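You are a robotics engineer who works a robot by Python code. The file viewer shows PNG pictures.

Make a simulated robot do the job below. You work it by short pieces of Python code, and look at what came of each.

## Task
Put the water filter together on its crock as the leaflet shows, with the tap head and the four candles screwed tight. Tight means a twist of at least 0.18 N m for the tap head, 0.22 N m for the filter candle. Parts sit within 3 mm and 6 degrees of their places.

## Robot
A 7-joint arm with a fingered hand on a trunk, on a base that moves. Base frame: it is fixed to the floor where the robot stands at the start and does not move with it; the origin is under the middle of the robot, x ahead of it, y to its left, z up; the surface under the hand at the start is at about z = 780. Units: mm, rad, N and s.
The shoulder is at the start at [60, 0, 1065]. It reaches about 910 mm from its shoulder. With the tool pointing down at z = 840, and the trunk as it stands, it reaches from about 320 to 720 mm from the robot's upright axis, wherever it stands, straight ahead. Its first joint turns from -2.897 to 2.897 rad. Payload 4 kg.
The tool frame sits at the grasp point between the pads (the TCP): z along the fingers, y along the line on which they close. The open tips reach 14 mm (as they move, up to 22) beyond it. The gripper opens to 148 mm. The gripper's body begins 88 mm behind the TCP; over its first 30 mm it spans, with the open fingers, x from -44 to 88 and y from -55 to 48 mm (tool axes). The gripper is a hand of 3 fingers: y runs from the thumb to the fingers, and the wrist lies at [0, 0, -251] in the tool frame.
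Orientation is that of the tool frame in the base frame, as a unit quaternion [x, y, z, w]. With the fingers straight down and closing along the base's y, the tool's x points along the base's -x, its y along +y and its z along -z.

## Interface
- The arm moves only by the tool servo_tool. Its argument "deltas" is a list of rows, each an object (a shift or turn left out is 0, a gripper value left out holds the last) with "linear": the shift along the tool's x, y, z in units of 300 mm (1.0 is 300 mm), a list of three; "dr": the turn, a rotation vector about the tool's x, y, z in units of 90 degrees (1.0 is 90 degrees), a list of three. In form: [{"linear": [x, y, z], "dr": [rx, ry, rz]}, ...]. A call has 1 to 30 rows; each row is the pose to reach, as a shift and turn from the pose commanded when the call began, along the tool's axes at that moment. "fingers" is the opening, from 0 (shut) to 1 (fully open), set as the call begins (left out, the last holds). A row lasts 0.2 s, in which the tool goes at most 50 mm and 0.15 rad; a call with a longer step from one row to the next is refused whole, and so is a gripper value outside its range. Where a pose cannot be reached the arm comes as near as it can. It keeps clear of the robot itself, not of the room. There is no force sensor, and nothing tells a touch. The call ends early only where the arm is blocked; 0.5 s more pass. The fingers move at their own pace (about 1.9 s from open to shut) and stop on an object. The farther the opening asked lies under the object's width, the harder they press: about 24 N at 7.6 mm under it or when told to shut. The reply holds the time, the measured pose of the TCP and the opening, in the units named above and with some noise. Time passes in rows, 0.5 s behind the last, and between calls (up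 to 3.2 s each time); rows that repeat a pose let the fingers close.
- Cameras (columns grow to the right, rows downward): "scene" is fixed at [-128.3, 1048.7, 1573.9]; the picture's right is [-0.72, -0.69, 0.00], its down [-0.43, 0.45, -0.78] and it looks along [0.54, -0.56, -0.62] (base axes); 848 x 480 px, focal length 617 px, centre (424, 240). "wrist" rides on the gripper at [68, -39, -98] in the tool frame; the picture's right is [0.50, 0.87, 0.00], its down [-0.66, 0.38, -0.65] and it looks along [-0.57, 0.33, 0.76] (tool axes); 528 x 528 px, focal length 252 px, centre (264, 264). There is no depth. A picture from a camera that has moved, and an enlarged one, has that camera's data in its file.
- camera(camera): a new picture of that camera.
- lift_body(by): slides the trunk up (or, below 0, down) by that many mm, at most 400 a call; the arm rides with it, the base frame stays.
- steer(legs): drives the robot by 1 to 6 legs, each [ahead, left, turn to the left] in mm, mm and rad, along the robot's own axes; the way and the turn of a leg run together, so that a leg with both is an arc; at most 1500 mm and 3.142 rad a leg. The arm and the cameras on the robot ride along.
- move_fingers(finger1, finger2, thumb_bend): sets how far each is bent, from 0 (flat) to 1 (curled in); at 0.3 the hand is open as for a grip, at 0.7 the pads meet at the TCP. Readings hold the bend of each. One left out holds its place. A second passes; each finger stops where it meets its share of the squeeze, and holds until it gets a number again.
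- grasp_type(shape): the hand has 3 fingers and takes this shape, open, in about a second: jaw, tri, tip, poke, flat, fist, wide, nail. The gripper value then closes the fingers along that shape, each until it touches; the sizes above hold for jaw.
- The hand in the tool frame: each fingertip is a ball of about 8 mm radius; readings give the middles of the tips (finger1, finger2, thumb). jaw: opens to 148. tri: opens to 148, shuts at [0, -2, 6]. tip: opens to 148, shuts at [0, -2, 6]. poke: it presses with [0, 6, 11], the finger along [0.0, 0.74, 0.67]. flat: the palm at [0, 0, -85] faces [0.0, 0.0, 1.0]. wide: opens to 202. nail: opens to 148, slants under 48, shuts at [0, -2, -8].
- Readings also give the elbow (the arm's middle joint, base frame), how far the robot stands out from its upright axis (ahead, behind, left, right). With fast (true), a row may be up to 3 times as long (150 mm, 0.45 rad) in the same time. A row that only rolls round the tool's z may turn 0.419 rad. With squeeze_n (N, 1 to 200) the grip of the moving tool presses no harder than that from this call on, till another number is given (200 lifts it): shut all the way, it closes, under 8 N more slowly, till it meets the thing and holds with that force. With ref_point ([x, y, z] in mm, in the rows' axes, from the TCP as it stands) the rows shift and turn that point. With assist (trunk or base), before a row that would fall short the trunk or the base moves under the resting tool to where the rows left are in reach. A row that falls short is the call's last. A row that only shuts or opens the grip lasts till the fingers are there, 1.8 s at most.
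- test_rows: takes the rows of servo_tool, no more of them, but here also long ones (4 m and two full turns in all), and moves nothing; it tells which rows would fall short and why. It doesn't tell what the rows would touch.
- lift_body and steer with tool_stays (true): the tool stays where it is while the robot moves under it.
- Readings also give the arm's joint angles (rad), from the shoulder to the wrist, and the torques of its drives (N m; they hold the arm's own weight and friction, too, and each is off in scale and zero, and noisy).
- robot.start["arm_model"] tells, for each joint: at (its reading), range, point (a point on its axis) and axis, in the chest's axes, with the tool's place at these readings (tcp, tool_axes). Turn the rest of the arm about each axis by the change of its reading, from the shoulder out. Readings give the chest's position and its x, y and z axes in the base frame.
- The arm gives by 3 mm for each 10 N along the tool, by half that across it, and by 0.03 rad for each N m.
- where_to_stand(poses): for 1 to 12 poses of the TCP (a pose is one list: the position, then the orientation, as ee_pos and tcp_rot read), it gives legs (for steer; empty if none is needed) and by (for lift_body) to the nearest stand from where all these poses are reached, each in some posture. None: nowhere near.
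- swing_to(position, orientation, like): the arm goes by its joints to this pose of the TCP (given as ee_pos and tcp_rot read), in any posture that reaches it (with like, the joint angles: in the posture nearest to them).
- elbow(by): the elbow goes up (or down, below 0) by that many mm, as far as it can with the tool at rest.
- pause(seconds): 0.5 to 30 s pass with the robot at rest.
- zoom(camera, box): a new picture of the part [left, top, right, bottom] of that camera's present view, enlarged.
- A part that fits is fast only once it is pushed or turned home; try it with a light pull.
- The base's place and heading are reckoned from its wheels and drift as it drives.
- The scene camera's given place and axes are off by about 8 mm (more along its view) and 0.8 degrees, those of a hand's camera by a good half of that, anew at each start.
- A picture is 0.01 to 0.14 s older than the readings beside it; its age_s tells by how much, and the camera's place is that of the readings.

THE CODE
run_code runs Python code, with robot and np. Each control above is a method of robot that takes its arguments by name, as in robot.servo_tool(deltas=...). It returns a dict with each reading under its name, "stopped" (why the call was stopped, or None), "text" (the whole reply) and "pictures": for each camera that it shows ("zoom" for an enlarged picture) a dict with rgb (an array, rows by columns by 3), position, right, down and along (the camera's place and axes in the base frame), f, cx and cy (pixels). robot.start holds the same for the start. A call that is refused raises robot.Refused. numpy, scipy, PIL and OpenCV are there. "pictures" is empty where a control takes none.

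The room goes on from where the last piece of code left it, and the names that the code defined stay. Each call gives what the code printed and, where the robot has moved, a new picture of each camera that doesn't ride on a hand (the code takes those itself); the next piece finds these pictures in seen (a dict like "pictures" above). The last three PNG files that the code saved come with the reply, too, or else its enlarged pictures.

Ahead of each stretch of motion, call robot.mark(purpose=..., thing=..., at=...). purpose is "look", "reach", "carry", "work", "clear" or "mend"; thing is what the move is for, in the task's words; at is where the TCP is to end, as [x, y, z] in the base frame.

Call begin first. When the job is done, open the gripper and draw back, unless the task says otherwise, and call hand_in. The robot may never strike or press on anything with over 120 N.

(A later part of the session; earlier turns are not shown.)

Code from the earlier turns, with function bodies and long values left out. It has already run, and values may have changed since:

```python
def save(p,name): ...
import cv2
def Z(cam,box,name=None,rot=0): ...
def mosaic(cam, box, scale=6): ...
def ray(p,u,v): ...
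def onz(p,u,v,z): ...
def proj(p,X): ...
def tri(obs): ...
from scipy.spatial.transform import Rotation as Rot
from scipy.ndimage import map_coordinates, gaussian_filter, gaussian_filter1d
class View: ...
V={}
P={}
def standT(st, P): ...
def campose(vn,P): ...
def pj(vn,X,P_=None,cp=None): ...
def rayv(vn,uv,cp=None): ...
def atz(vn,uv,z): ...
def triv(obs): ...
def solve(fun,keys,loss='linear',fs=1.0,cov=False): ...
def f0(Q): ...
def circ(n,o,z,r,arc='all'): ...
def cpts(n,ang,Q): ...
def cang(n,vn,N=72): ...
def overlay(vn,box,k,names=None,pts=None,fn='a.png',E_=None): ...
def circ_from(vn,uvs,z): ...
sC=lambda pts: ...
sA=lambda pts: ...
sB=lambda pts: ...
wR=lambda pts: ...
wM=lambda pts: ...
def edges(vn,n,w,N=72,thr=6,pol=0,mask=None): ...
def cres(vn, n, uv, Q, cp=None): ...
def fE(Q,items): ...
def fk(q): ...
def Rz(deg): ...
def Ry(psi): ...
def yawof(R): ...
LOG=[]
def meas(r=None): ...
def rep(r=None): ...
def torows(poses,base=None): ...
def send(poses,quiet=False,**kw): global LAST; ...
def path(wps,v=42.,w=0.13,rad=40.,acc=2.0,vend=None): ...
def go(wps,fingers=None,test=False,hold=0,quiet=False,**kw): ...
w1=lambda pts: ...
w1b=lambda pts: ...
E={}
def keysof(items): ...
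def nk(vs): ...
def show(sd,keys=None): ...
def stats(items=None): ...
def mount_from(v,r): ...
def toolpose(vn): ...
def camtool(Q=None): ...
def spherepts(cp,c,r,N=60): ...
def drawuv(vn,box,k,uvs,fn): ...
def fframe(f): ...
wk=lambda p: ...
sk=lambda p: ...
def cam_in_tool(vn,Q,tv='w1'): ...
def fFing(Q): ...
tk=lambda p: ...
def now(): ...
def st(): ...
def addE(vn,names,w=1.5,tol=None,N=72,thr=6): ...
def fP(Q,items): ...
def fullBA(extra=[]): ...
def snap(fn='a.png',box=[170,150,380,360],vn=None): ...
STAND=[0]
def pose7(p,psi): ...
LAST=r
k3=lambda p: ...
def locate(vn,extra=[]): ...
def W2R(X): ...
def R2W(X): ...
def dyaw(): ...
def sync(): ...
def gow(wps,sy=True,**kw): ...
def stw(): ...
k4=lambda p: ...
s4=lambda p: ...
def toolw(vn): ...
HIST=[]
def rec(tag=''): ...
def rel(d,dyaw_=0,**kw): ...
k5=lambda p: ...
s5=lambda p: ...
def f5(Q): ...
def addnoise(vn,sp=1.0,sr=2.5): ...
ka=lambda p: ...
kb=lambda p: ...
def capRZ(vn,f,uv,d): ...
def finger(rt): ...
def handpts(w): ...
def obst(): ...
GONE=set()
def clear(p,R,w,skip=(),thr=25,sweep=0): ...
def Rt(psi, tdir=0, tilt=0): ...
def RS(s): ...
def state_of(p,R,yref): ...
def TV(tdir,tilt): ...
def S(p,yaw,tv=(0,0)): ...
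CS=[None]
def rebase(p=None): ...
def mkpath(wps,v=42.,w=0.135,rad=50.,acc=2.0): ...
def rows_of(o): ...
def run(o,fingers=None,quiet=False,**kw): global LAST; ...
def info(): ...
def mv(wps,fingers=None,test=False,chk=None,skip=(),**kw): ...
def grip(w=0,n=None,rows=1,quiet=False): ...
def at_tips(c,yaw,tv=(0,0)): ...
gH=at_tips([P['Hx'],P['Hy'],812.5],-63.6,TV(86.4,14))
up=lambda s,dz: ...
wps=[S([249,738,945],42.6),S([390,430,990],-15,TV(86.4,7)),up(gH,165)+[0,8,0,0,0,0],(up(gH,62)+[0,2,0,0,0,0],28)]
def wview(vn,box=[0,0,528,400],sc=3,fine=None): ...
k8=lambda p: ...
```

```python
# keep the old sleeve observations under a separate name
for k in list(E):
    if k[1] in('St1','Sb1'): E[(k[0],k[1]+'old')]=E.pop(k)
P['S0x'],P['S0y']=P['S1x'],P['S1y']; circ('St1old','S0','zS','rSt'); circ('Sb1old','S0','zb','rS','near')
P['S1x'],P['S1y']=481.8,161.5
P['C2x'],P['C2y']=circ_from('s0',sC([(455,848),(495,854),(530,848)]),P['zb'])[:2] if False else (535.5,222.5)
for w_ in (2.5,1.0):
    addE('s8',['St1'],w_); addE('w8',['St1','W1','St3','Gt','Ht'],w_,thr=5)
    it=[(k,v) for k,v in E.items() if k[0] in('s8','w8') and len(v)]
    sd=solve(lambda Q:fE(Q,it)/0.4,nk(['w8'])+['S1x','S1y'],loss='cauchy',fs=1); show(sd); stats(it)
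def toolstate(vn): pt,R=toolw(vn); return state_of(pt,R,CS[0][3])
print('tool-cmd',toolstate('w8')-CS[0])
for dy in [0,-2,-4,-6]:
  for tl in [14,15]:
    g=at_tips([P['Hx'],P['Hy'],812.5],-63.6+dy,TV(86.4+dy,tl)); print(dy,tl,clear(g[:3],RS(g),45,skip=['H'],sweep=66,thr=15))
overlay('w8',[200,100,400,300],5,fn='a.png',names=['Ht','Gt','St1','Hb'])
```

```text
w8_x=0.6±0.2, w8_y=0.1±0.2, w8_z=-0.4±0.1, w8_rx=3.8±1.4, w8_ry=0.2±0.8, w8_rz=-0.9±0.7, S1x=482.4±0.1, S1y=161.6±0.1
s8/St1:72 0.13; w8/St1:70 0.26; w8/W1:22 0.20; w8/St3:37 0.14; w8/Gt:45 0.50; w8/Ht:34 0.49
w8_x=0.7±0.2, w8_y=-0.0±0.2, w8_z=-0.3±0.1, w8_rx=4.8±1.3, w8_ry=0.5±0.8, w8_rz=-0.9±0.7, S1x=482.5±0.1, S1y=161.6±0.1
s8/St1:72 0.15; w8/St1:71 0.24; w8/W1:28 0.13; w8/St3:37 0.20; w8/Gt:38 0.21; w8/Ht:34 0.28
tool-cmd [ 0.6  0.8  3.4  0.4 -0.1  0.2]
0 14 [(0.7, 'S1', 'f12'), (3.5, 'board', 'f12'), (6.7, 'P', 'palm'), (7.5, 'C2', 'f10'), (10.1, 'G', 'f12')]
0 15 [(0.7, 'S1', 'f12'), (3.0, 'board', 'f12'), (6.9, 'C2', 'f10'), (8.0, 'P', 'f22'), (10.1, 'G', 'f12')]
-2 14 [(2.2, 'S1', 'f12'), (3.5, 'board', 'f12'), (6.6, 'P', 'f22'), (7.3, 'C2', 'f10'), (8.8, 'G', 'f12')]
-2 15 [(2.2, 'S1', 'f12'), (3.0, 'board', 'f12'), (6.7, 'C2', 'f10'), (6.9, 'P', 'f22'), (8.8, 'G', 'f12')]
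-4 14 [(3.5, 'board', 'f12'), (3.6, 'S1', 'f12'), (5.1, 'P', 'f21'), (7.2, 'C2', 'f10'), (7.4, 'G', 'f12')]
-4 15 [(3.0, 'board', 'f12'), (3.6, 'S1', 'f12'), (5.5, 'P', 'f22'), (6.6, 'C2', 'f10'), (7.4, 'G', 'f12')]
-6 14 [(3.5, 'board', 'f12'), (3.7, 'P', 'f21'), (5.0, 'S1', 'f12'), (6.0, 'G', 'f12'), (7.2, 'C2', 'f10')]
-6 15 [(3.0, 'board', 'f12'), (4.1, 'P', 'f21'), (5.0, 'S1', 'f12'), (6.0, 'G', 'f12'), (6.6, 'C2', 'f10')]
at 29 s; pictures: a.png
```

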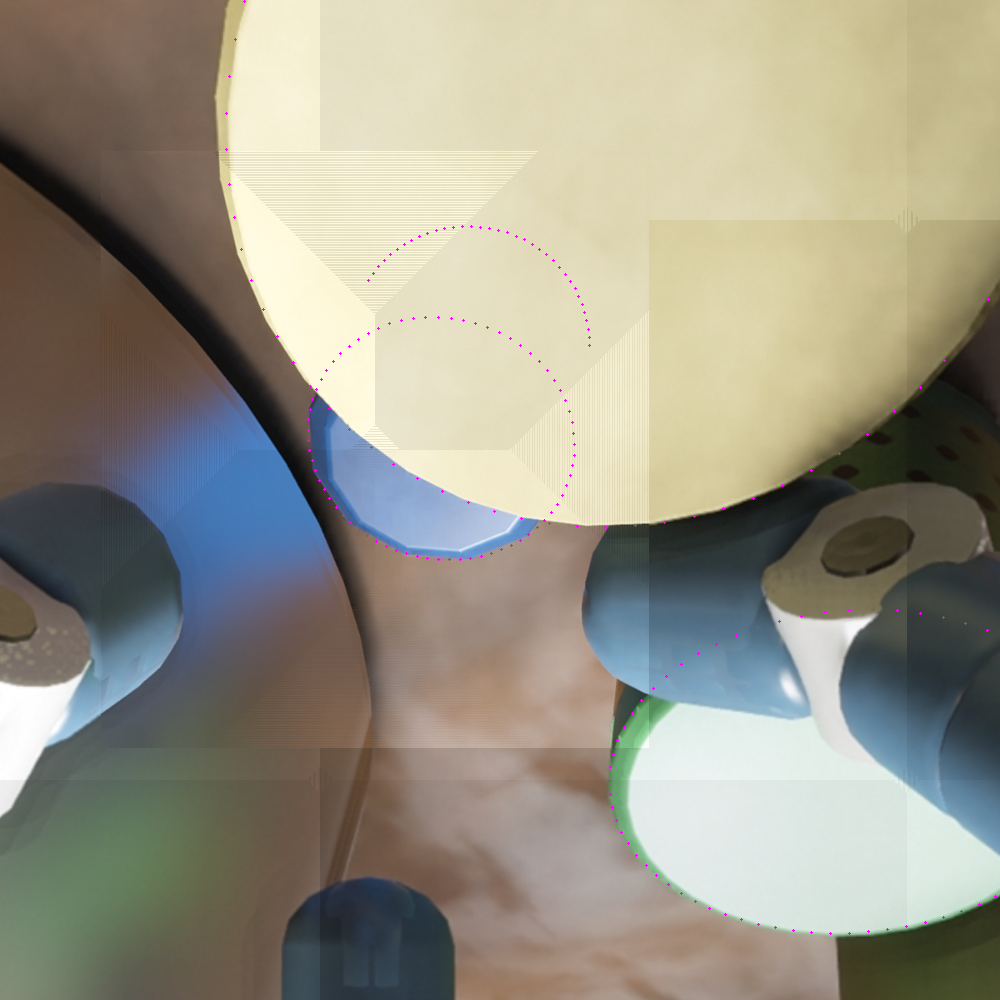

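```python
gH=at_tips([P['Hx'],P['Hy'],812.5],-67.6,TV(84,14))
off=np.array([0.4,0.6,2.0,0.4,-0.1,0.2])
r=mv([up(gH-off,50),gH-off],v=16,rad=15)
V['s9']=View('scene',6,[440,140,560,215]); wview('w9',[150,130,400,380],3)
overlay('w9',[150,130,400,380],4,fn='a.png',names=['Ht','Gt','St1','Hb']); overlay('s9',[440,135,560,215],8,fn='b.png',names=['St1','Po','Gt'])
```

```text
t 30.8 cmd [519.  117.1 816.1 -68.  -13.8   1.3] cam-cmd [-0.1  1.7  1.5  0.1  0.  -0. ] ee-cmd [-0.3  0.  -1.7] w 44.7
    q [0.36, 0.97, -0.09, 1.57, -0.3, 0.54, -0.55] tq [0.33, -20.07, -0.77, -4.29, -0.18, -0.03, 0.07]
at 31 s; pictures: scene, a.png, b.png
```

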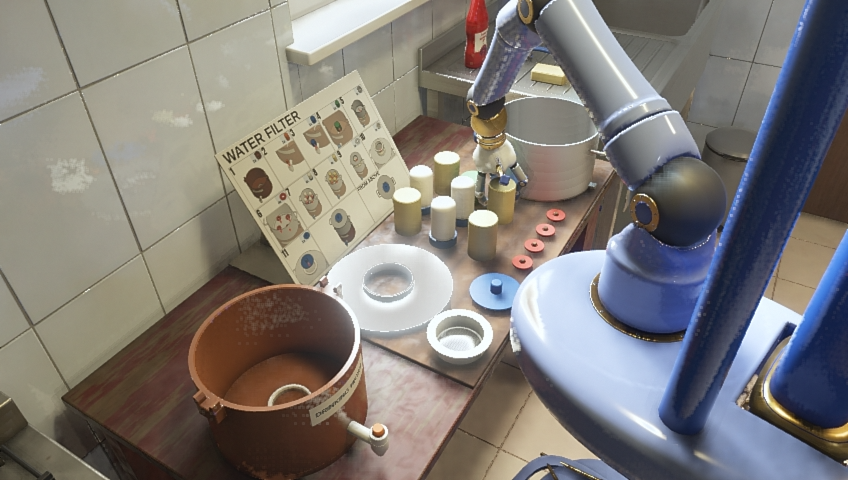

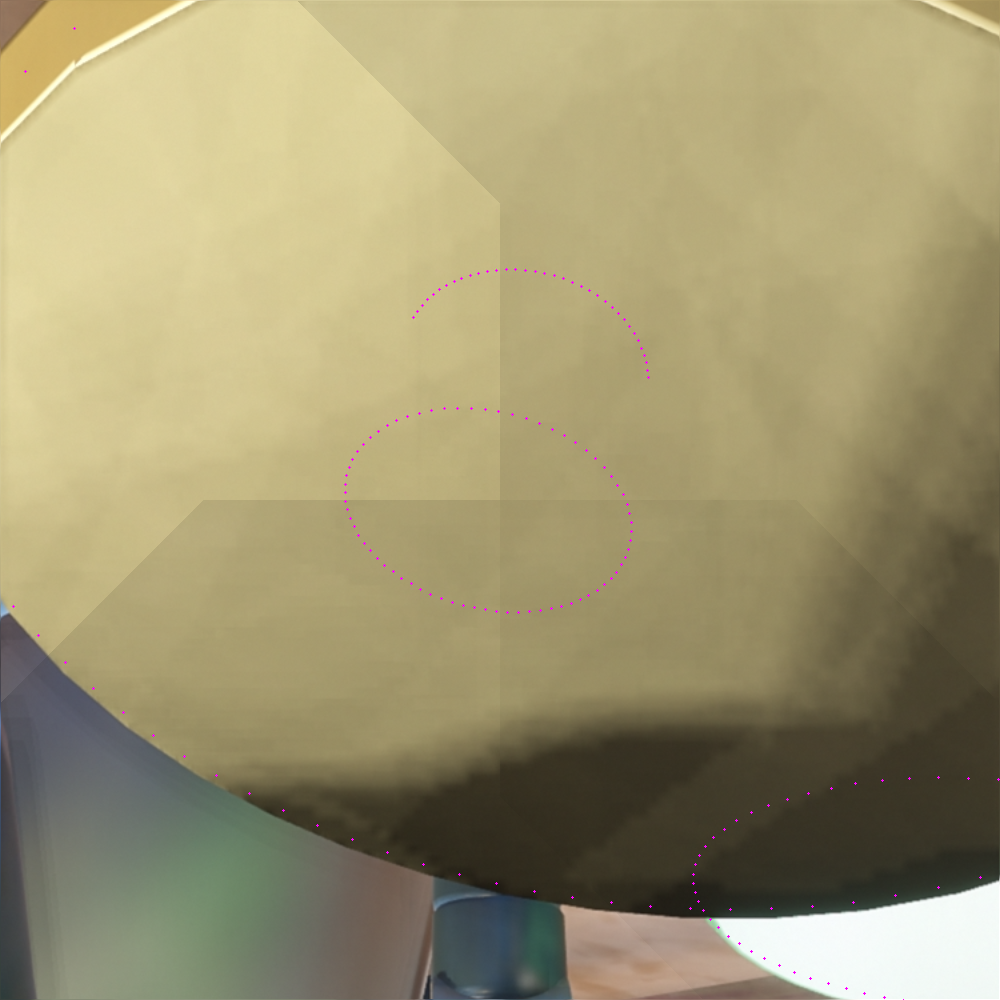

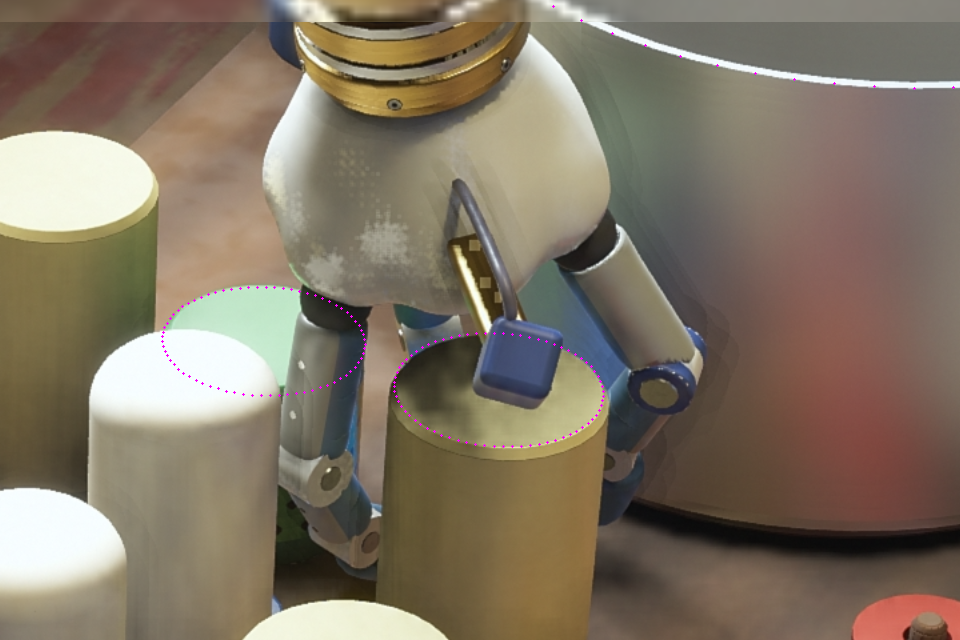

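```python
r=grip(0,15)
robot.mark(purpose='carry',thing='tap head',at=[252,739,880])
if 24<r['width']<38:
    gT=at_tips([P['Ax']-2,P['Ay'],925],42.1,TV(192.1,14))
    mid=S([385,440,975],-12,TV(138,14))
    wps=[(up(CS[0],70),20),up(CS[0],150)+[0,8,0,0,0,0],mid,S([262,670,965],35,TV(185,14)),gT]
    o=mv(wps,test=True,chk=34,rad=[20,40,120,60],skip=['H'])
```

```text
t 31.9 cmd [519.  117.1 816.1 -68.  -13.8   1.3] cam-cmd [-0.1  1.6  2.   0.1  0.  -0.1] ee-cmd [-0.3  0.  -1.2] w 31.4
    q [0.36, 0.97, -0.09, 1.58, -0.3, 0.54, -0.55] tq [0.36, -19.42, -0.35, -4.05, -0.23, 0.1, -0.03]
    tips [ 21.8  12.2   5.8 -20.3  11.5   6.    0.4 -23.2   6.1]
rows 24 clear {'board': (2.9, 'f12', [519.0, 117.0, 816.0]), 'S1': (3.5, 'f12', [519.0, 117.0, 816.0]), 'P': (5.5, 'f21', [519.0, 117.0, 816.0]), 'G': (7.5, 'f12', [519.0, 117.0, 816.0]), 'C2': (11.3, 'f10', [519.0, 117.0, 816.0])}
every row is in reach
fingertips at the last pose, as now bent (base frame): [[223.0, 740.0, 919.0], [253.0, 768.0, 928.0], [261.0, 728.0, 928.0]]
at 32 s; pictures: scene
```

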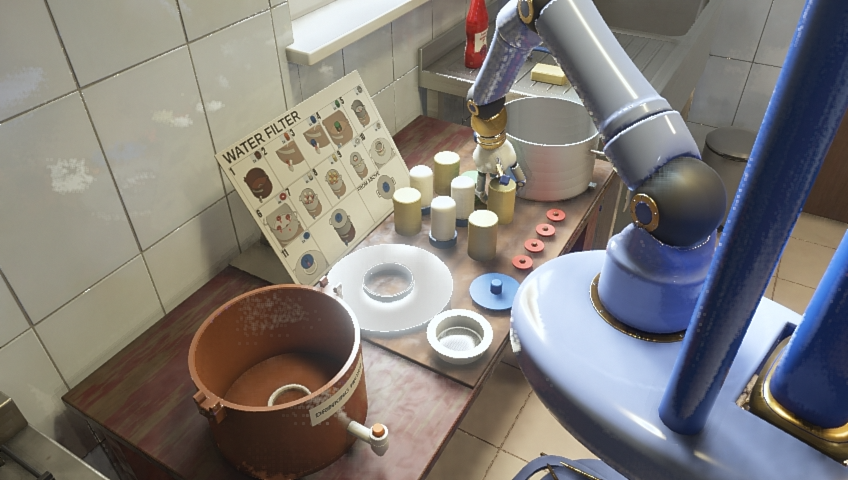

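```python
gT=at_tips([P['Ax']-1,P['Ay'],918],70,TV(221.6,14))
wps=[(up(CS[0],70),20),up(CS[0],150)+[0,8,0,0,0,0],S([385,440,975],0,TV(151.6,14)),S([256,690,965],60,TV(211.6,14)),(gT,25)]
o=mv(wps,test=True,chk=34,rad=[20,40,120,40],skip=['H'])
r=run(o); GONE.add('H')
wview('w10',[100,100,440,380],3,fine=[215,140,335,300]); V['s10']=View('scene',6,[335,370,425,465])
overlay('w10',[190,120,370,310],5,fn='a.png',names=['Ao']); overlay('s10',[335,370,425,465],10,fn='b.png',names=['Ao'])
```

```text
rows 27 clear {'board': (2.9, 'f12', [519.0, 117.0, 816.0]), 'S1': (3.5, 'f12', [519.0, 117.0, 816.0]), 'P': (5.5, 'f21', [519.0, 117.0, 816.0]), 'G': (7.5, 'f12', [519.0, 117.0, 816.0]), 'C2': (11.3, 'f10', [519.0, 117.0, 816.0])}
every row is in reach
fingertips at the last pose, as now bent (base frame): [[229.0, 730.0, 912.0], [242.0, 768.0, 921.0], [269.0, 738.0, 921.0]]
t 37.8 cmd [250.1 738.  923.6  70.    9.3 -10.5] cam-cmd [-2.  -2.   1.6  0.2 -0.2  0.2] ee-cmd [-0.7 -3.6  0.2] w 31.5
    q [-0.64, 0.45, 0.55, 2.29, -0.96, 0.39, -0.79] tq [-0.04, -11.86, 2.06, -3.73, -0.28, -0.07, 0.03]
at 38 s; pictures: scene, a.png, b.png
```

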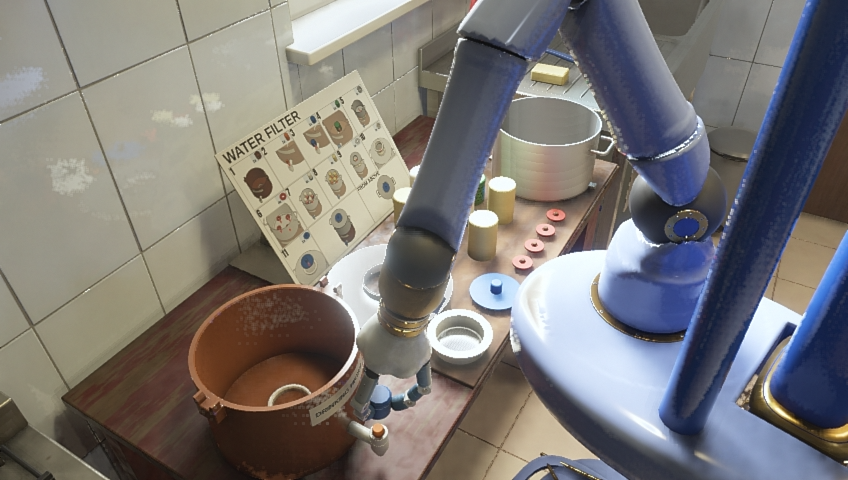

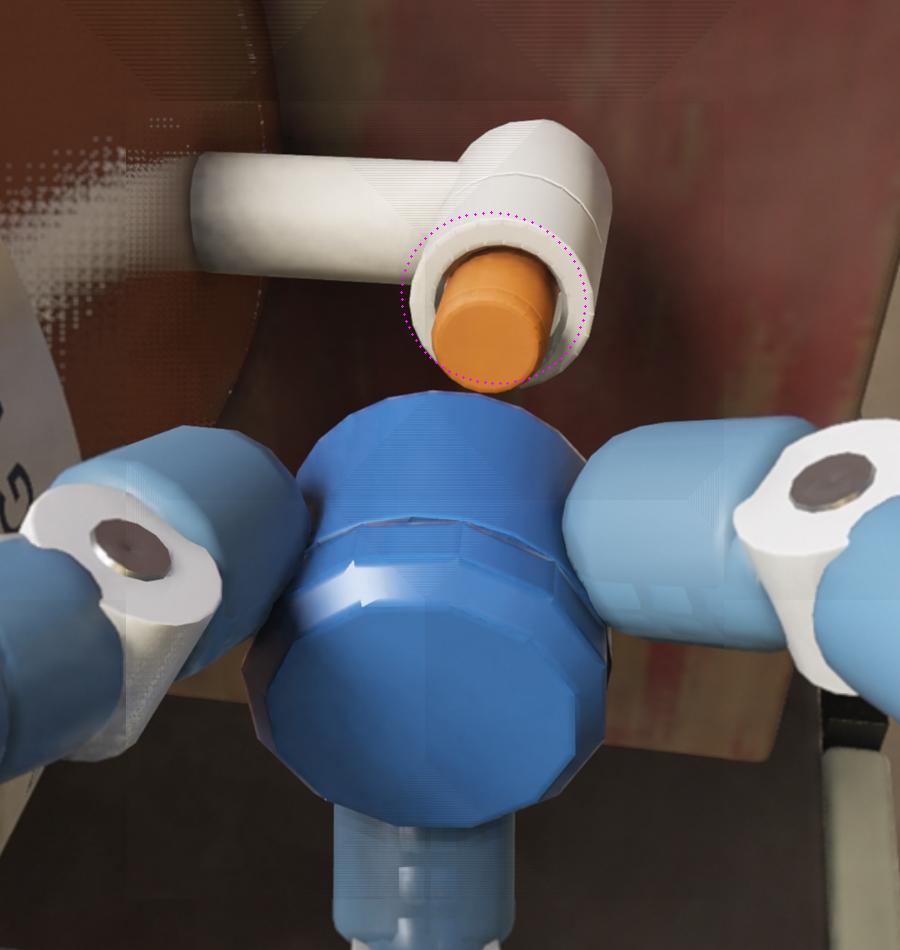

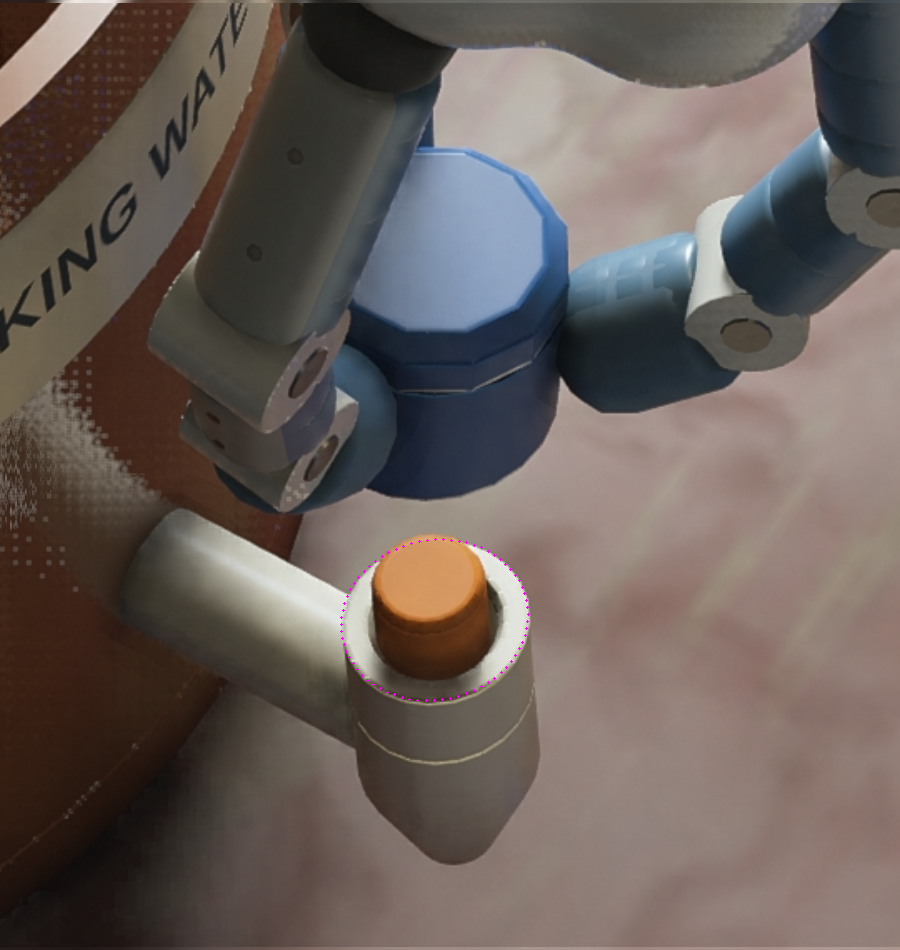

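```python
def gres(vn,uv,c,n,r,Q=None,cp=None):
    pos,R=cp or campose(vn,Q or P); v=V[vn]; n=np.asarray(n,float);n=n/np.linalg.norm(n)
    d=np.c_[(uv-v.c)/v.f,np.ones(len(uv))]@R.T; dn=d@n; lam=((c-pos)@n)/dn
    X=pos+d*lam[:,None]-c; rr=np.linalg.norm(X,axis=1); e=X/rr[:,None]; gs=[]
    for j in (0,1):
        dd=R[:,j]/v.f; dX=lam[:,None]*(dd-d*((dd@n)/dn)[:,None]); gs.append((dX*e).sum(1))
    return (rr-r)/np.hypot(*gs)
kw_=lambda p:np.array(p)/5+[190,120]; ks_=lambda p:np.array(p)/10+[335,370]
wb=kw_([(297,478),(320,440),(360,410),(435,391),(500,400),(550,428),(582,460)]); wt=kw_([(359,606),(460,608),(535,646),(573,697),(574,756),(541,800),(472,826),(395,825),(326,798),(272,753),(268,690),(301,638)])
wg=kw_([(307,548),(360,523),(415,517),(470,521),(553,557)])
sb=ks_([(370,490),(430,500),(490,487),(535,452),(557,410)]); stp=ks_([(467,153),(515,174),(543,215),(543,264),(513,307),(463,331),(403,330),(356,306)]); sg=ks_([(390,391),(440,393),(490,384),(535,356)])
E[('w10','Ao')]=kw_([(410,300),(440,238),(502,217),(560,238),(594,305),(570,358),(530,383),(420,342)])
P.update(Bx=250.,By=737.,Bz=899.,ax=0.,ay=0.,hH=30.,hg=21.,rt=15.5,rb=17.5)
def fh(Q):
    B=np.array([Q['Bx'],Q['By'],Q['Bz']]); a=np.array([Q['ax']*1e-3,Q['ay']*1e-3,1]); a/=np.linalg.norm(a)
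    return np.r_[cres('w10','Ao',E[('w10','Ao')],Q)/0.25,gres('w10',wb,B,a,Q['rb'],Q)/0.3,gres('w10',wt,B+a*Q['hH'],a,Q['rt'],Q)/0.4,gres('w10',wg,B+a*Q['hg'],a,Q['rb'],Q)/0.5,
      gres('s10',sb,B,a,Q['rb'],Q)/0.12,gres('s10',stp,B+a*Q['hH'],a,Q['rt'],Q)/0.15,gres('s10',sg,B+a*Q['hg'],a,Q['rb'],Q)/0.25]
sd=solve(fh,['Bx','By','Bz','ax','ay','hH','hg','rt','rb']+nk(['w10'])); show(sd); print(fh(P))
print('tool-cmd',toolstate('w10')-CS[0])
```

```text
Bx=251.1±0.1, By=737.9±0.1, Bz=903.3±0.3, ax=-71.1±3.9, ay=-77.1±4.4, hH=30.8±0.3, hg=22.2±0.2, rt=14.8±0.1, rb=17.9±0.1, w10_x=1.1±0.3, w10_y=-0.1±0.4, w10_z=0.1±0.5, w10_rx=-0.7±2.1, w10_ry=0.3±1.7, w10_rz=-0.6±2.4
[-0.5 -1.2 -0.1  0.5  1.  -1.3 -0.4  1.3 -0.5  0.3  0.4  0.6  0.6 -1.2
 -1.5  1.   0.5 -0.   0.2  0.7  0.9 -0.6 -0.7 -0.8  2.8 -0.9 -1.  -0.6
  0.  -0.5  0.3  0.9 -0.6 -0.   0.8  0.2  1.  -0.8  0.8 -0.5 -1.4 -0.7
  0.4  0.5 -0.6  0.7 -0.6 -0.2 -0.2]
tool-cmd [-0.8 -2.1  1.6  0.1 -0.2  0.2]
at 38 s; pictures: none, as the robot has not moved
```

```python
def place_state(vn,B,a,Bt,dyaw_=0.,anew=(0,0,1)):
    """commanded state that brings the held part (point B, axis a, as measured in view vn) to Bt, upright, turned by dyaw_"""
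    pt,Rw=toolw(vn); a=np.array(a,float)/np.linalg.norm(a); ax_=np.cross(a,anew); Rc=Rot.from_rotvec(ax_/(np.linalg.norm(ax_)+1e-12)*np.arcsin(np.linalg.norm(ax_))).as_matrix()
    Rc=Rz(dyaw_)@Rc; want=state_of(np.array(Bt)+Rc@(pt-B),Rc@Rw,CS[0][3]+dyaw_); err=state_of(pt,Rw,CS[0][3])-CS[0]
    return want,err
B=np.array([P['Bx'],P['By'],P['Bz']]); a=[P['ax']*1e-3,P['ay']*1e-3,1]
for d in [0,-3,-6,-10,-50,-55]:
    want,err=place_state('w10',B,a,[P['Ax'],P['Ay'],857],d); w2=up(want,-15); print(d,want,clear(want[:3],RS(want),33),clear(w2[:3],RS(w2),33),clear(w2[:3],RS(w2),42))
```

```text
0 [252.  738.6 879.1  70.2   4.7  -6.2] [(2.2, 'R', 'th0')] [(2.2, 'R', 'th0')] [(0.5, 'R', 'th0')]
-3 [251.9 738.6 879.1  67.2   4.3  -6.5] [(4.3, 'R', 'th0')] [(4.3, 'R', 'th0')] [(2.7, 'R', 'th0')]
-6 [251.9 738.6 879.1  64.2   4.   -6.7] [(6.5, 'R', 'th0')] [(6.5, 'R', 'th0')] [(5.0, 'R', 'th0')]
-10 [251.9 738.6 879.1  60.2   3.5  -6.9] [(9.6, 'R', 'th0')] [(9.6, 'R', 'th0')] [(8.3, 'R', 'th0')]
-50 [251.8 738.9 879.1  20.2  -1.8  -7.6] [(7.8, 'R', 'f20')] [(7.8, 'R', 'f20')] [(6.3, 'R', 'f20')]
-55 [251.8 738.9 879.1  15.2  -2.4  -7.4] [(4.3, 'R', 'f20')] [(4.3, 'R', 'f20')] [(2.6, 'R', 'f20')]
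at 38 s; pictures: none, as the robot has not moved
```

```python
want,err=place_state('w10',B,a,[P['Ax'],P['Ay'],857],-4)
tg=want-err*[1,0.7,1,1,1,1]
r=mv([up(tg,20),tg],v=14,rad=12)
wview('w11',[100,100,440,380],3,fine=[215,140,335,300]); V['s11']=View('scene',6,[335,385,425,465])
overlay('w11',[190,120,370,310],5,fn='a.png',names=['Ao']); overlay('s11',[335,385,425,465],10,fn='b.png',names=['Ao'])
```

```text
t 39.6 cmd [252.7 740.1 877.5  66.1   4.5  -6.7] cam-cmd [-2.3 -0.5  1.7  0.1  0.1  0.1] ee-cmd [-2.  -1.2  0.1] w 31.2
    q [-0.68, 0.62, 0.5, 2.19, -0.95, 0.44, -0.77] tq [0.91, -13.85, 2.39, -3.8, -0.14, 0.13, -0.04]
at 40 s; pictures: scene, a.png, b.png
```

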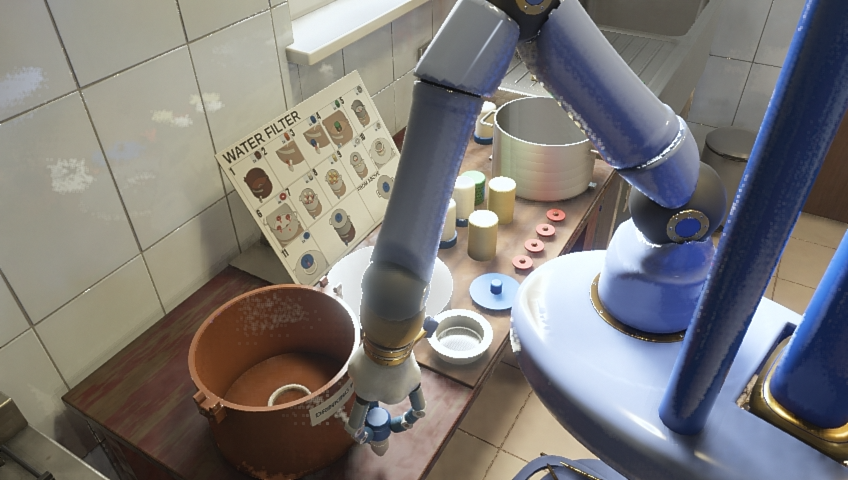

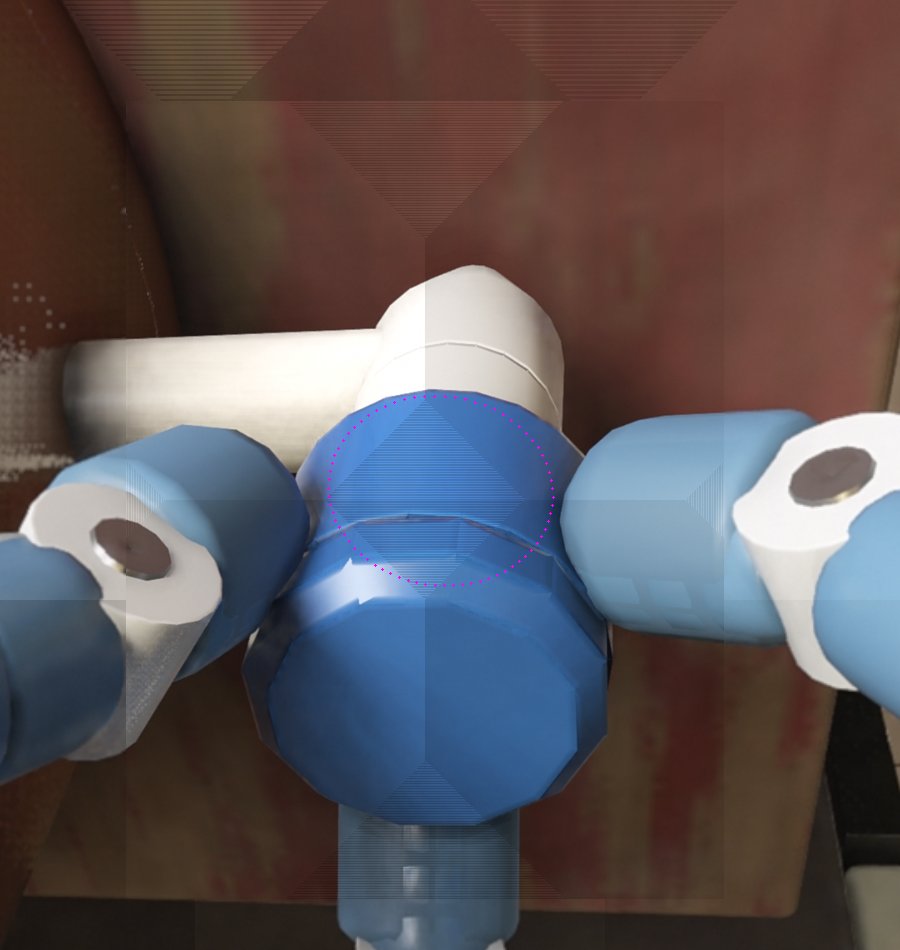

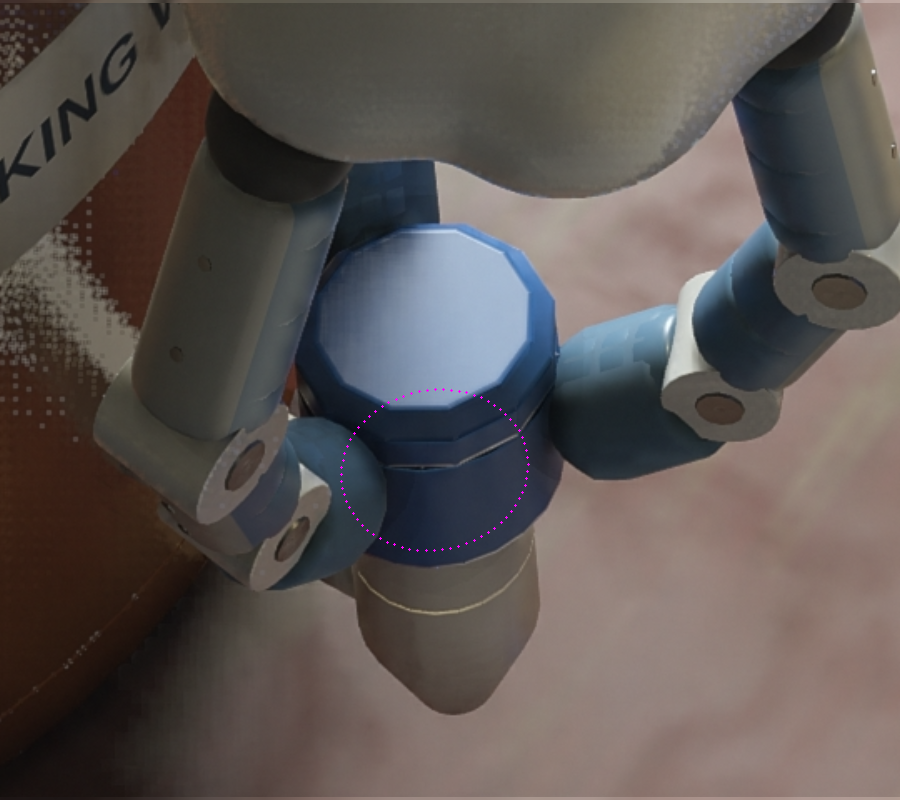

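```python
P.update(zAs=837.5,rAs=12.8); circ('As','A','zAs','rAs','near')
it=[(('w4','As'),k4([(310,362),(350,312),(420,292),(480,308),(522,355)])),(('s0','As'),tk([(492,595),(540,640),(620,661),(710,633),(773,550)])),(('w10','As'),kw_([(470,192),(520,174),(565,187),(595,225)]))]
show(solve(lambda Q:fE(Q,it)/0.3,['zAs','rAs'])); stats(it)
ks_=lambda p:np.array(p)/10+[335,385]
wb=kw_([(297,477),(320,438),(360,408),(435,390),(500,399),(550,426),(582,457)]); wt=wt+[0.3,-0.3]; wg=wg+[0,-0.5]
sb=ks_([(367,553),(430,567),(490,557),(535,523),(560,480)]); stp=ks_([(453,229),(502,247),(529,292),(528,342),(499,384),(447,409),(388,408),(340,385),(312,342),(316,290),(347,252),(397,231)]); sg=ks_([(388,466),(440,468),(485,455),(520,432)])
seam=kw_([(362,390),(395,357),(450,343),(505,355),(548,392)])
def fh(Q):
    B=np.array([Q['Bx'],Q['By'],Q['Bz']]); a=np.array([Q['ax']*1e-3,Q['ay']*1e-3,1]); a/=np.linalg.norm(a)
    return np.r_[cres('w11','As',seam,Q)/0.25,gres('w11',wb,B,a,Q['rb'],Q)/0.3,gres('w11',wt,B+a*Q['hH'],a,Q['rt'],Q)/0.4,gres('w11',wg,B+a*Q['hg'],a,Q['rb'],Q)/0.5,
      gres('s11',sb,B,a,Q['rb'],Q)/0.12,gres('s11',stp,B+a*Q['hH'],a,Q['rt'],Q)/0.15,gres('s11',sg,B+a*Q['hg'],a,Q['rb'],Q)/0.25]
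P['Bz']=857
sd=solve(fh,['Bx','By','Bz','ax','ay']+nk(['w11'])); show(sd); print(fh(P)); print(P['Ax'],P['Ay'])
print('tool-cmd',toolstate('w11')-CS[0])
```

```text
zAs=836.3±0.5, rAs=12.3±0.2
w4/As:5 0.09; s0/As:5 0.29; w10/As:4 0.39
Bx=251.3±0.1, By=739.5±0.1, Bz=856.3±0.1, ax=-6.3±3.6, ay=-5.5±3.8, w11_x=0.5±0.3, w11_y=-0.2±0.3, w11_z=-0.6±0.4, w11_rx=-0.8±2.2, w11_ry=-0.1±2.0, w11_rz=-0.2±2.4
[ 1.5  0.1 -1.5 -0.4  2.6 -0.6  0.5  0.6  0.  -0.1 -1.3 -1.2  0.9  0.3
 -0.3  0.1  0.7  1.  -0.6 -0.8 -1.1  2.5 -1.  -0.9 -0.   0.4 -0.2  0.5
  0.7 -1.8 -0.7  2.4  1.   0.6 -0.8  1.5 -0.8  0.2  1.1  0.6 -0.6  0.
  1.3  2.2  1.4 -0.9 -0.6 -0.3 -0.1 -0. ]
252.17498563170673 738.9334977700976
tool-cmd [-1.7 -0.8  1.   0.1  0.1  0. ]
at 40 s; pictures: none, as the robot has not moved
```

```python
def head_z(tag,fn='b.png'):
    V[tag]=View('scene',6,[335,385,425,465])
    overlay(tag,[345,395,415,465],13,fn=fn,names=[],pts=[[252.0,739.0,z+P['hH']] for z in (856,851,846,841,836)])
r=mv([CS[0]+[0.6,-0.6,-2.5,0,0,0],CS[0]+[0.6,-0.6,-9.5,0,0,0]],v=3.5,rad=2)
head_z('s12'); snap('a.png',[190,120,370,300]);
```

```text
t 41.1 cmd [253.3 739.5 868.   66.1   4.5  -6.7] cam-cmd [-2.1 -0.3  0.7  0.1  0.1  0.1] ee-cmd [-2.2 -1.6 -0. ] w 30.6
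    q [-0.71, 0.64, 0.46, 2.18, -0.98, 0.41, -0.74] tq [0.02, -13.71, 2.54, -3.37, -0.11, 0.17, 0.07]
at 41 s; pictures: scene, b.png, a.png
```

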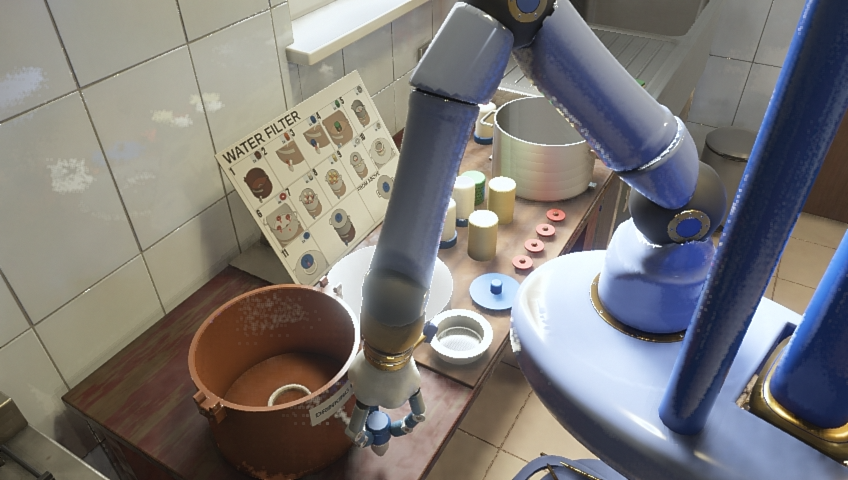

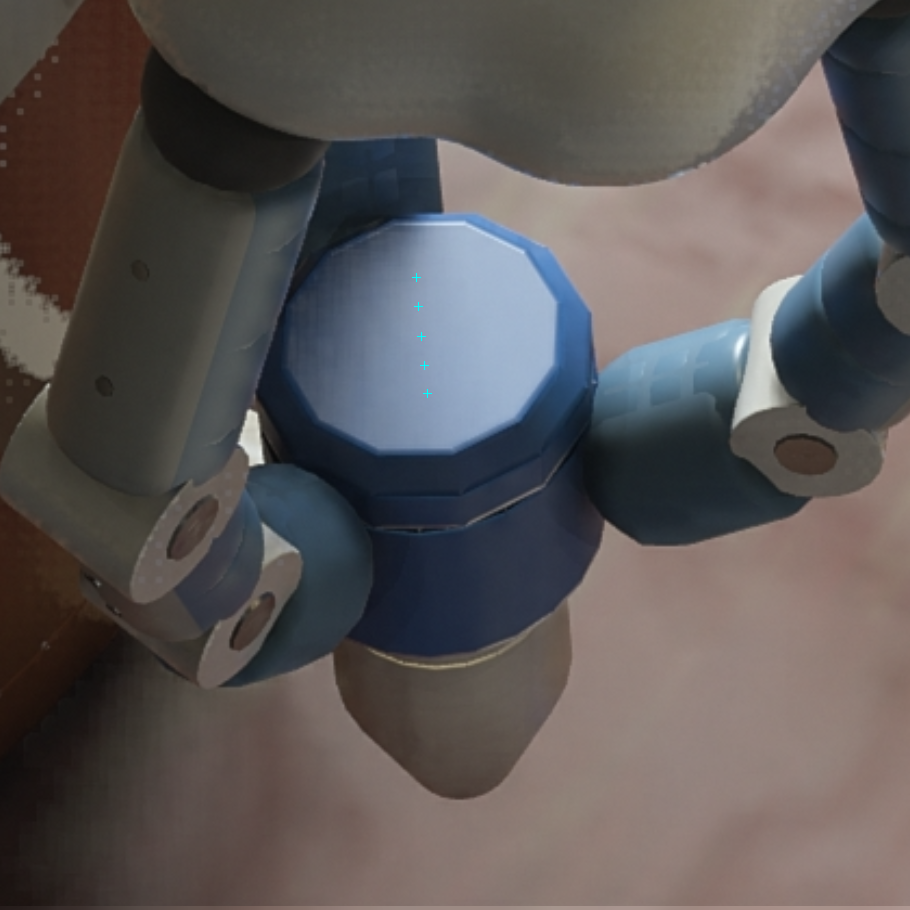

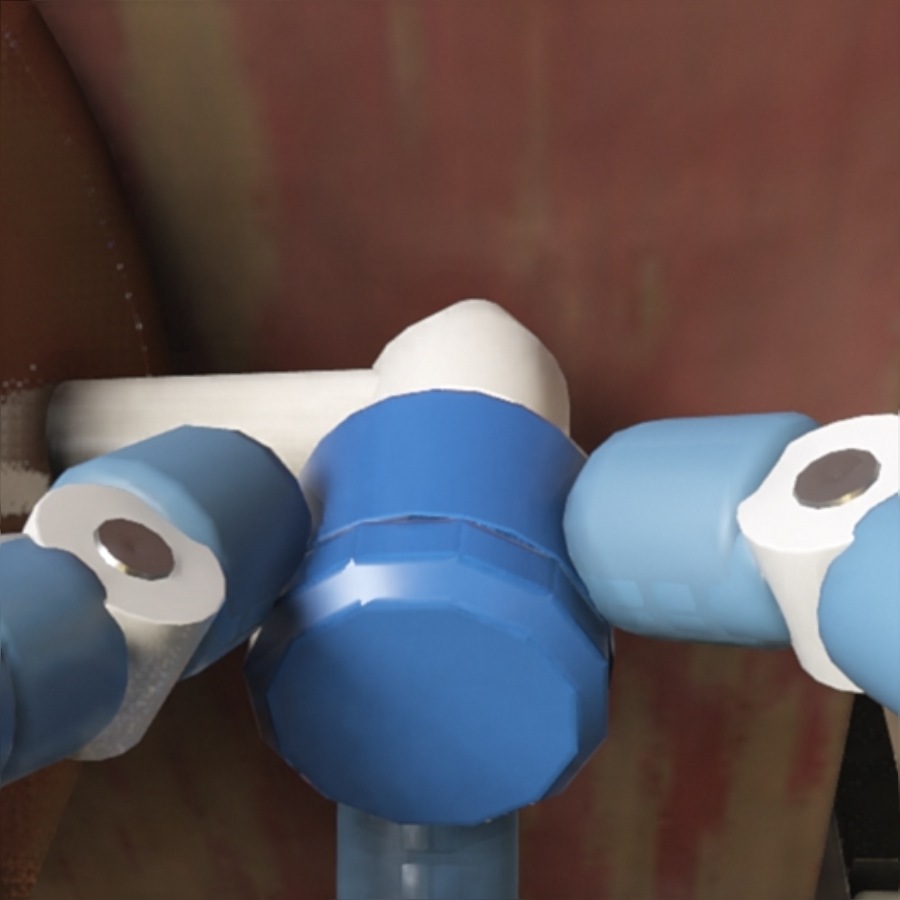

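```python
def line_edges(vn,uv,nr,w,thr=3):
    v=V[vn]; out=[]
    for q,nn in zip(uv,nr):
        T=v.best(q,w+1.2); 
        if T is None: out.append(np.nan); continue
        tt=np.array([-nn[1],nn[0]]); k=T['k']; s=np.arange(-w*k-3,w*k+3.01,0.5); c=(q-T['o'])*k-.5
        g=c[None,None]+s[:,None,None]*nn+np.array([-2,-1,0,1,2.])[None,:,None]*tt
        prof=cv2.remap(T['rgb'],g[...,0].astype(np.float32),g[...,1].astype(np.float32),cv2.INTER_LINEAR).astype(float).mean(1)
        d=gaussian_filter1d(prof,1.6,axis=0,order=1)*2; m=np.maximum(-d.sum(1),0); m[:6]=0;m[-6:]=0
        i=(m*np.exp(-0.5*(s/(w*k))**2)).argmax(); out.append(s[i]/k if m[i]>thr else np.nan)
    return np.array(out)
def head_fit(vn,z0,show_=None):
    best=None; T=V[vn]; box=[345,390,415,465]; k=6; im=gaussian_filter(T.render(box,k).astype(float).mean(2),1.2); gy,gx=np.gradient(im)
    def pts(x,y,z,ph):
        a=np.radians(ph+np.arange(13)*30); vx=np.stack([x+P['rt']*np.cos(a),y+P['rt']*np.sin(a),np.full(13,z+P['hH'])],1); uv=pj('s0',vx)
        t=np.linspace(0.1,0.9,7)[None,:,None]; q=uv[:-1,None]*(1-t)+uv[1:,None]*t; d=uv[1:]-uv[:-1]; n=np.stack([d[:,1],-d[:,0]],1); n/=np.linalg.norm(n,axis=1)[:,None]
        n*=np.sign(((q[:,3]-uv[:-1].mean(0))*n).sum(1))[:,None]; return q.reshape(-1,2),np.repeat(n,7,0)
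    def sc(p):
        q,n=pts(p[0],p[1],p[2],p[3]); c=(q-box[:2])*k-.5
        g=-(map_coordinates(gx,[c[:,1],c[:,0]],order=1)*n[:,0]+map_coordinates(gy,[c[:,1],c[:,0]],order=1)*n[:,1]); return np.sqrt(np.clip(g,0,None)).mean()
    lat=np.array([0.62,0.78]); from scipy.optimize import minimize
    cand=sorted([(-sc([252+l*lat[0],739+l*lat[1],z,ph]),l,z,ph) for z in np.arange(z0-6,z0+6,0.5) for ph in range(0,30,5) for l in (-0.6,0,0.6)])[:3]
    rs=[minimize(lambda p:-sc([252+p[0]*lat[0],739+p[0]*lat[1],p[1],p[2]*10]),[c[1],c[2],c[3]/10],method='Nelder-Mead',options=dict(initial_simplex=np.array([c[1],c[2],c[3]/10])+np.r_[np.zeros((1,3)),np.eye(3)*0.3])) for c in cand]
    s=min(rs,key=lambda r:r.fun); l,z,ph=s.x; ph=(ph*10)%30
    print('   head: lateral %.2f bottom z %.2f phase %.1f score %.2f'%(l,z,ph,-s.fun))
    if show_: drawuv(vn,box,11,[pts(252+l*lat[0],739+l*lat[1],z,ph)[0]],show_)
    return z,ph
def hview(): V['sh']=View('scene',6,[335,385,425,465])
head_fit('s11',856);head_fit('s12',846)
r=mv([up(CS[0],-4)],v=2.5); hview(); hz,hp=head_fit('sh',843,'b.png')
```

```text
head: lateral -0.29 bottom z 854.94 phase 29.1 score 3.48
   head: lateral 0.08 bottom z 846.07 phase 29.1 score 3.47
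t 42.3 cmd [253.3 739.5 864.   66.1   4.5  -6.7] cam-cmd [-0.9 -0.6  4.3  0.1  0.1 -0. ] ee-cmd [-1.4 -1.2  3. ] w 30.7
    q [-0.71, 0.65, 0.46, 2.18, -0.99, 0.4, -0.73] tq [0.44, -9.91, 1.98, -2.37, 0.1, 0.02, 0.0]
   head: lateral 0.11 bottom z 845.98 phase 28.1 score 3.36
at 42 s; pictures: scene, b.png
```

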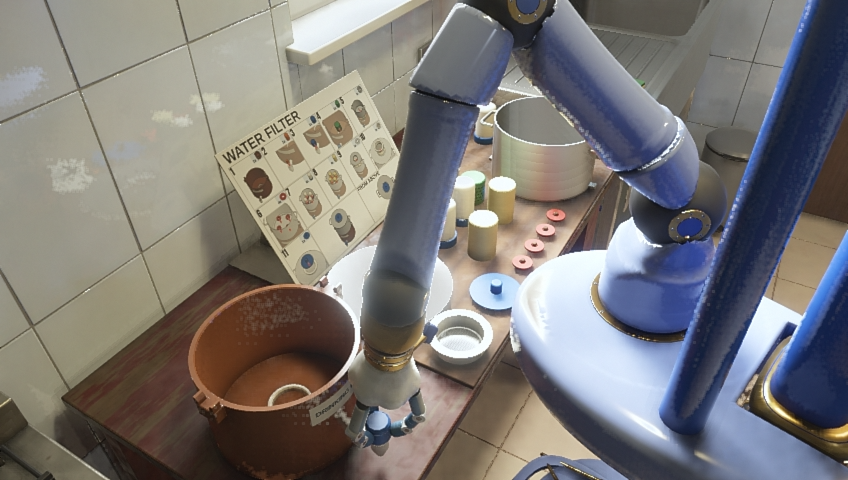

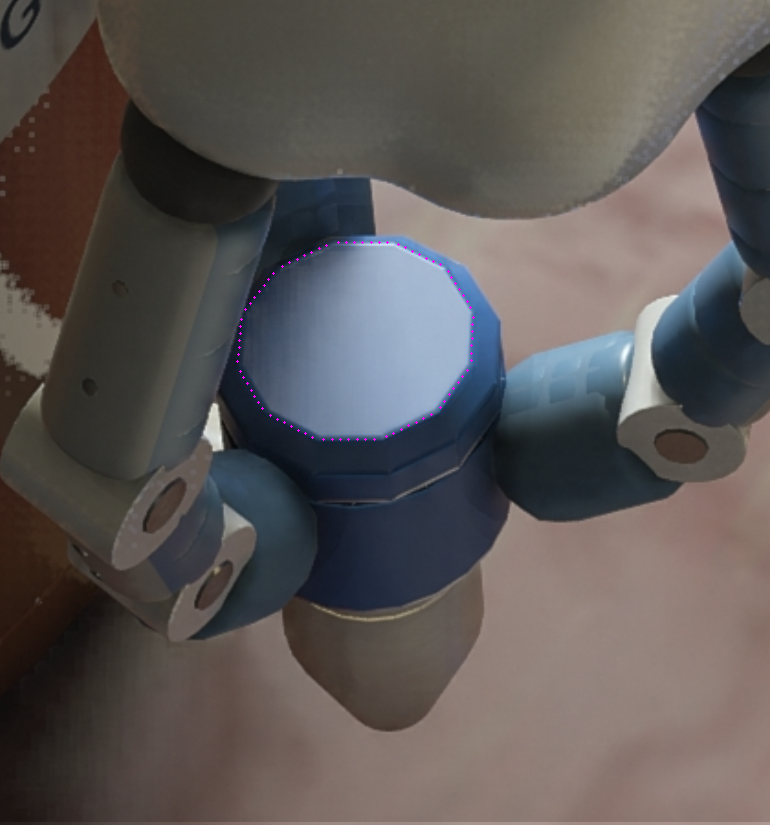

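```python
def rot_state(s,axis,al,dz=0.):
    R=Rz(al); c=np.array([axis[0],axis[1],0]); return np.r_[R@(s[:3]-c)+c+[0,0,dz],s[3]+al,R[:2,:2]@s[4:6]]
def ease(n):
    if n<=2: return np.linspace(0,1,n+1)[1:]
    v=np.ones(n); v[0]=v[-1]=0.6; return np.cumsum(v)/v.sum()
def stroke(axis,al,dz=0.,step=7.5,s0=None):
    s0=CS[0] if s0 is None else s0; n=int(np.ceil(abs(al)/step+0.8))
    return np.array([rot_state(s0,axis,al*t,dz*t) for t in ease(n)])
AX=[253.4,739.6]
robot.mark(purpose='work',thing='tap head',at=[252,739,866])
o=stroke(AX,-50,0.5); print(clear(o[-1][:3],RS(o[-1]),33))
r=run(o); hview(); hz,hp=head_fit('sh',845,'b.png')
```

```text
[(3.6, 'R', 'f20')]
t 44.2 cmd [253.3 739.6 864.5  16.1  -2.3  -7.7] cam-cmd [-1.   0.1  2.3  0.1  0.   0. ] ee-cmd [-1.7 -1.2  2.2] w 30.7
    q [-0.9, 0.65, 0.3, 2.09, -0.71, 0.51, -0.08] tq [0.06, -11.35, 1.17, -2.45, 0.06, 0.05, 0.0]
   head: lateral 0.14 bottom z 845.89 phase 10.1 score 2.69
at 44 s; pictures: scene, b.png
```

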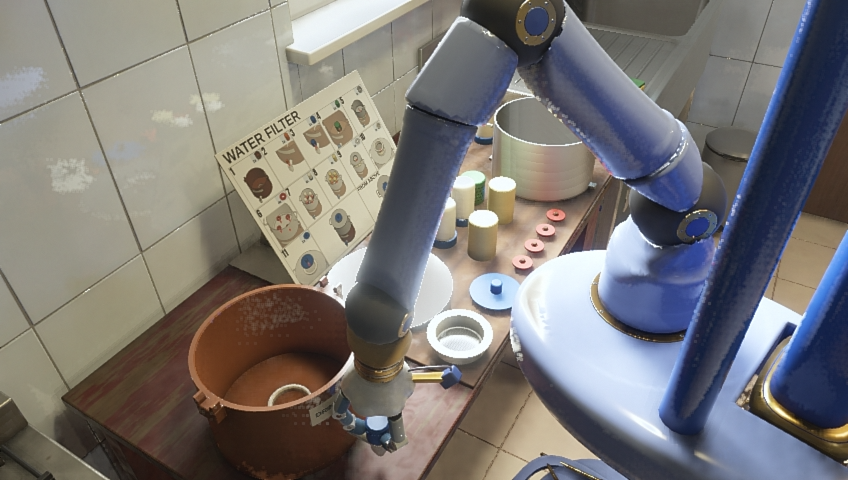

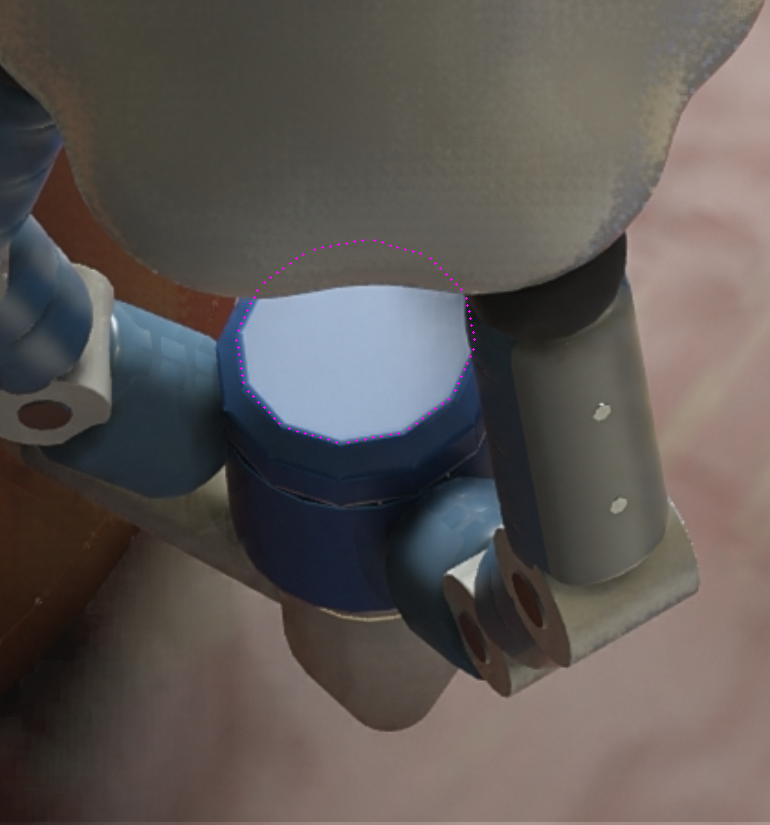

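```python
def cycle(axis,back,fwd,dz_up=1.5,dz_dn=-1.5,wo=39,n=15,step=7.5):
    o=np.r_[[CS[0]],stroke(axis,back,dz_up,step)]
    run(o,fingers=wo,quiet=True)
    o=np.r_[[CS[0]],stroke(axis,-fwd,dz_dn,step)]
    return run(o,fingers=0,squeeze_n=n)
print([clear(s[:3],RS(s),39) for s in (CS[0],rot_state(CS[0],AX,49))])
r=cycle(AX,49,49,2.3,-1.8); hview(); hz,hp=head_fit('sh',845,'b.png')
```

```text
[[(2.5, 'R', 'f20')], [(3.4, 'R', 'th0')]]
t 49.8 cmd [253.3 739.6 865.   16.1  -2.3  -7.7] cam-cmd [-1.4 -0.4  0.9  0.1 -0.3  0.3] ee-cmd [-1.5 -0.8  0.1] w 31.0
    q [-0.9, 0.66, 0.3, 2.09, -0.7, 0.51, -0.09] tq [0.54, -14.76, 2.02, -2.86, -0.04, 0.21, 0.02]
   head: lateral -0.23 bottom z 845.64 phase 17.1 score 2.58
at 50 s; pictures: scene, b.png
```

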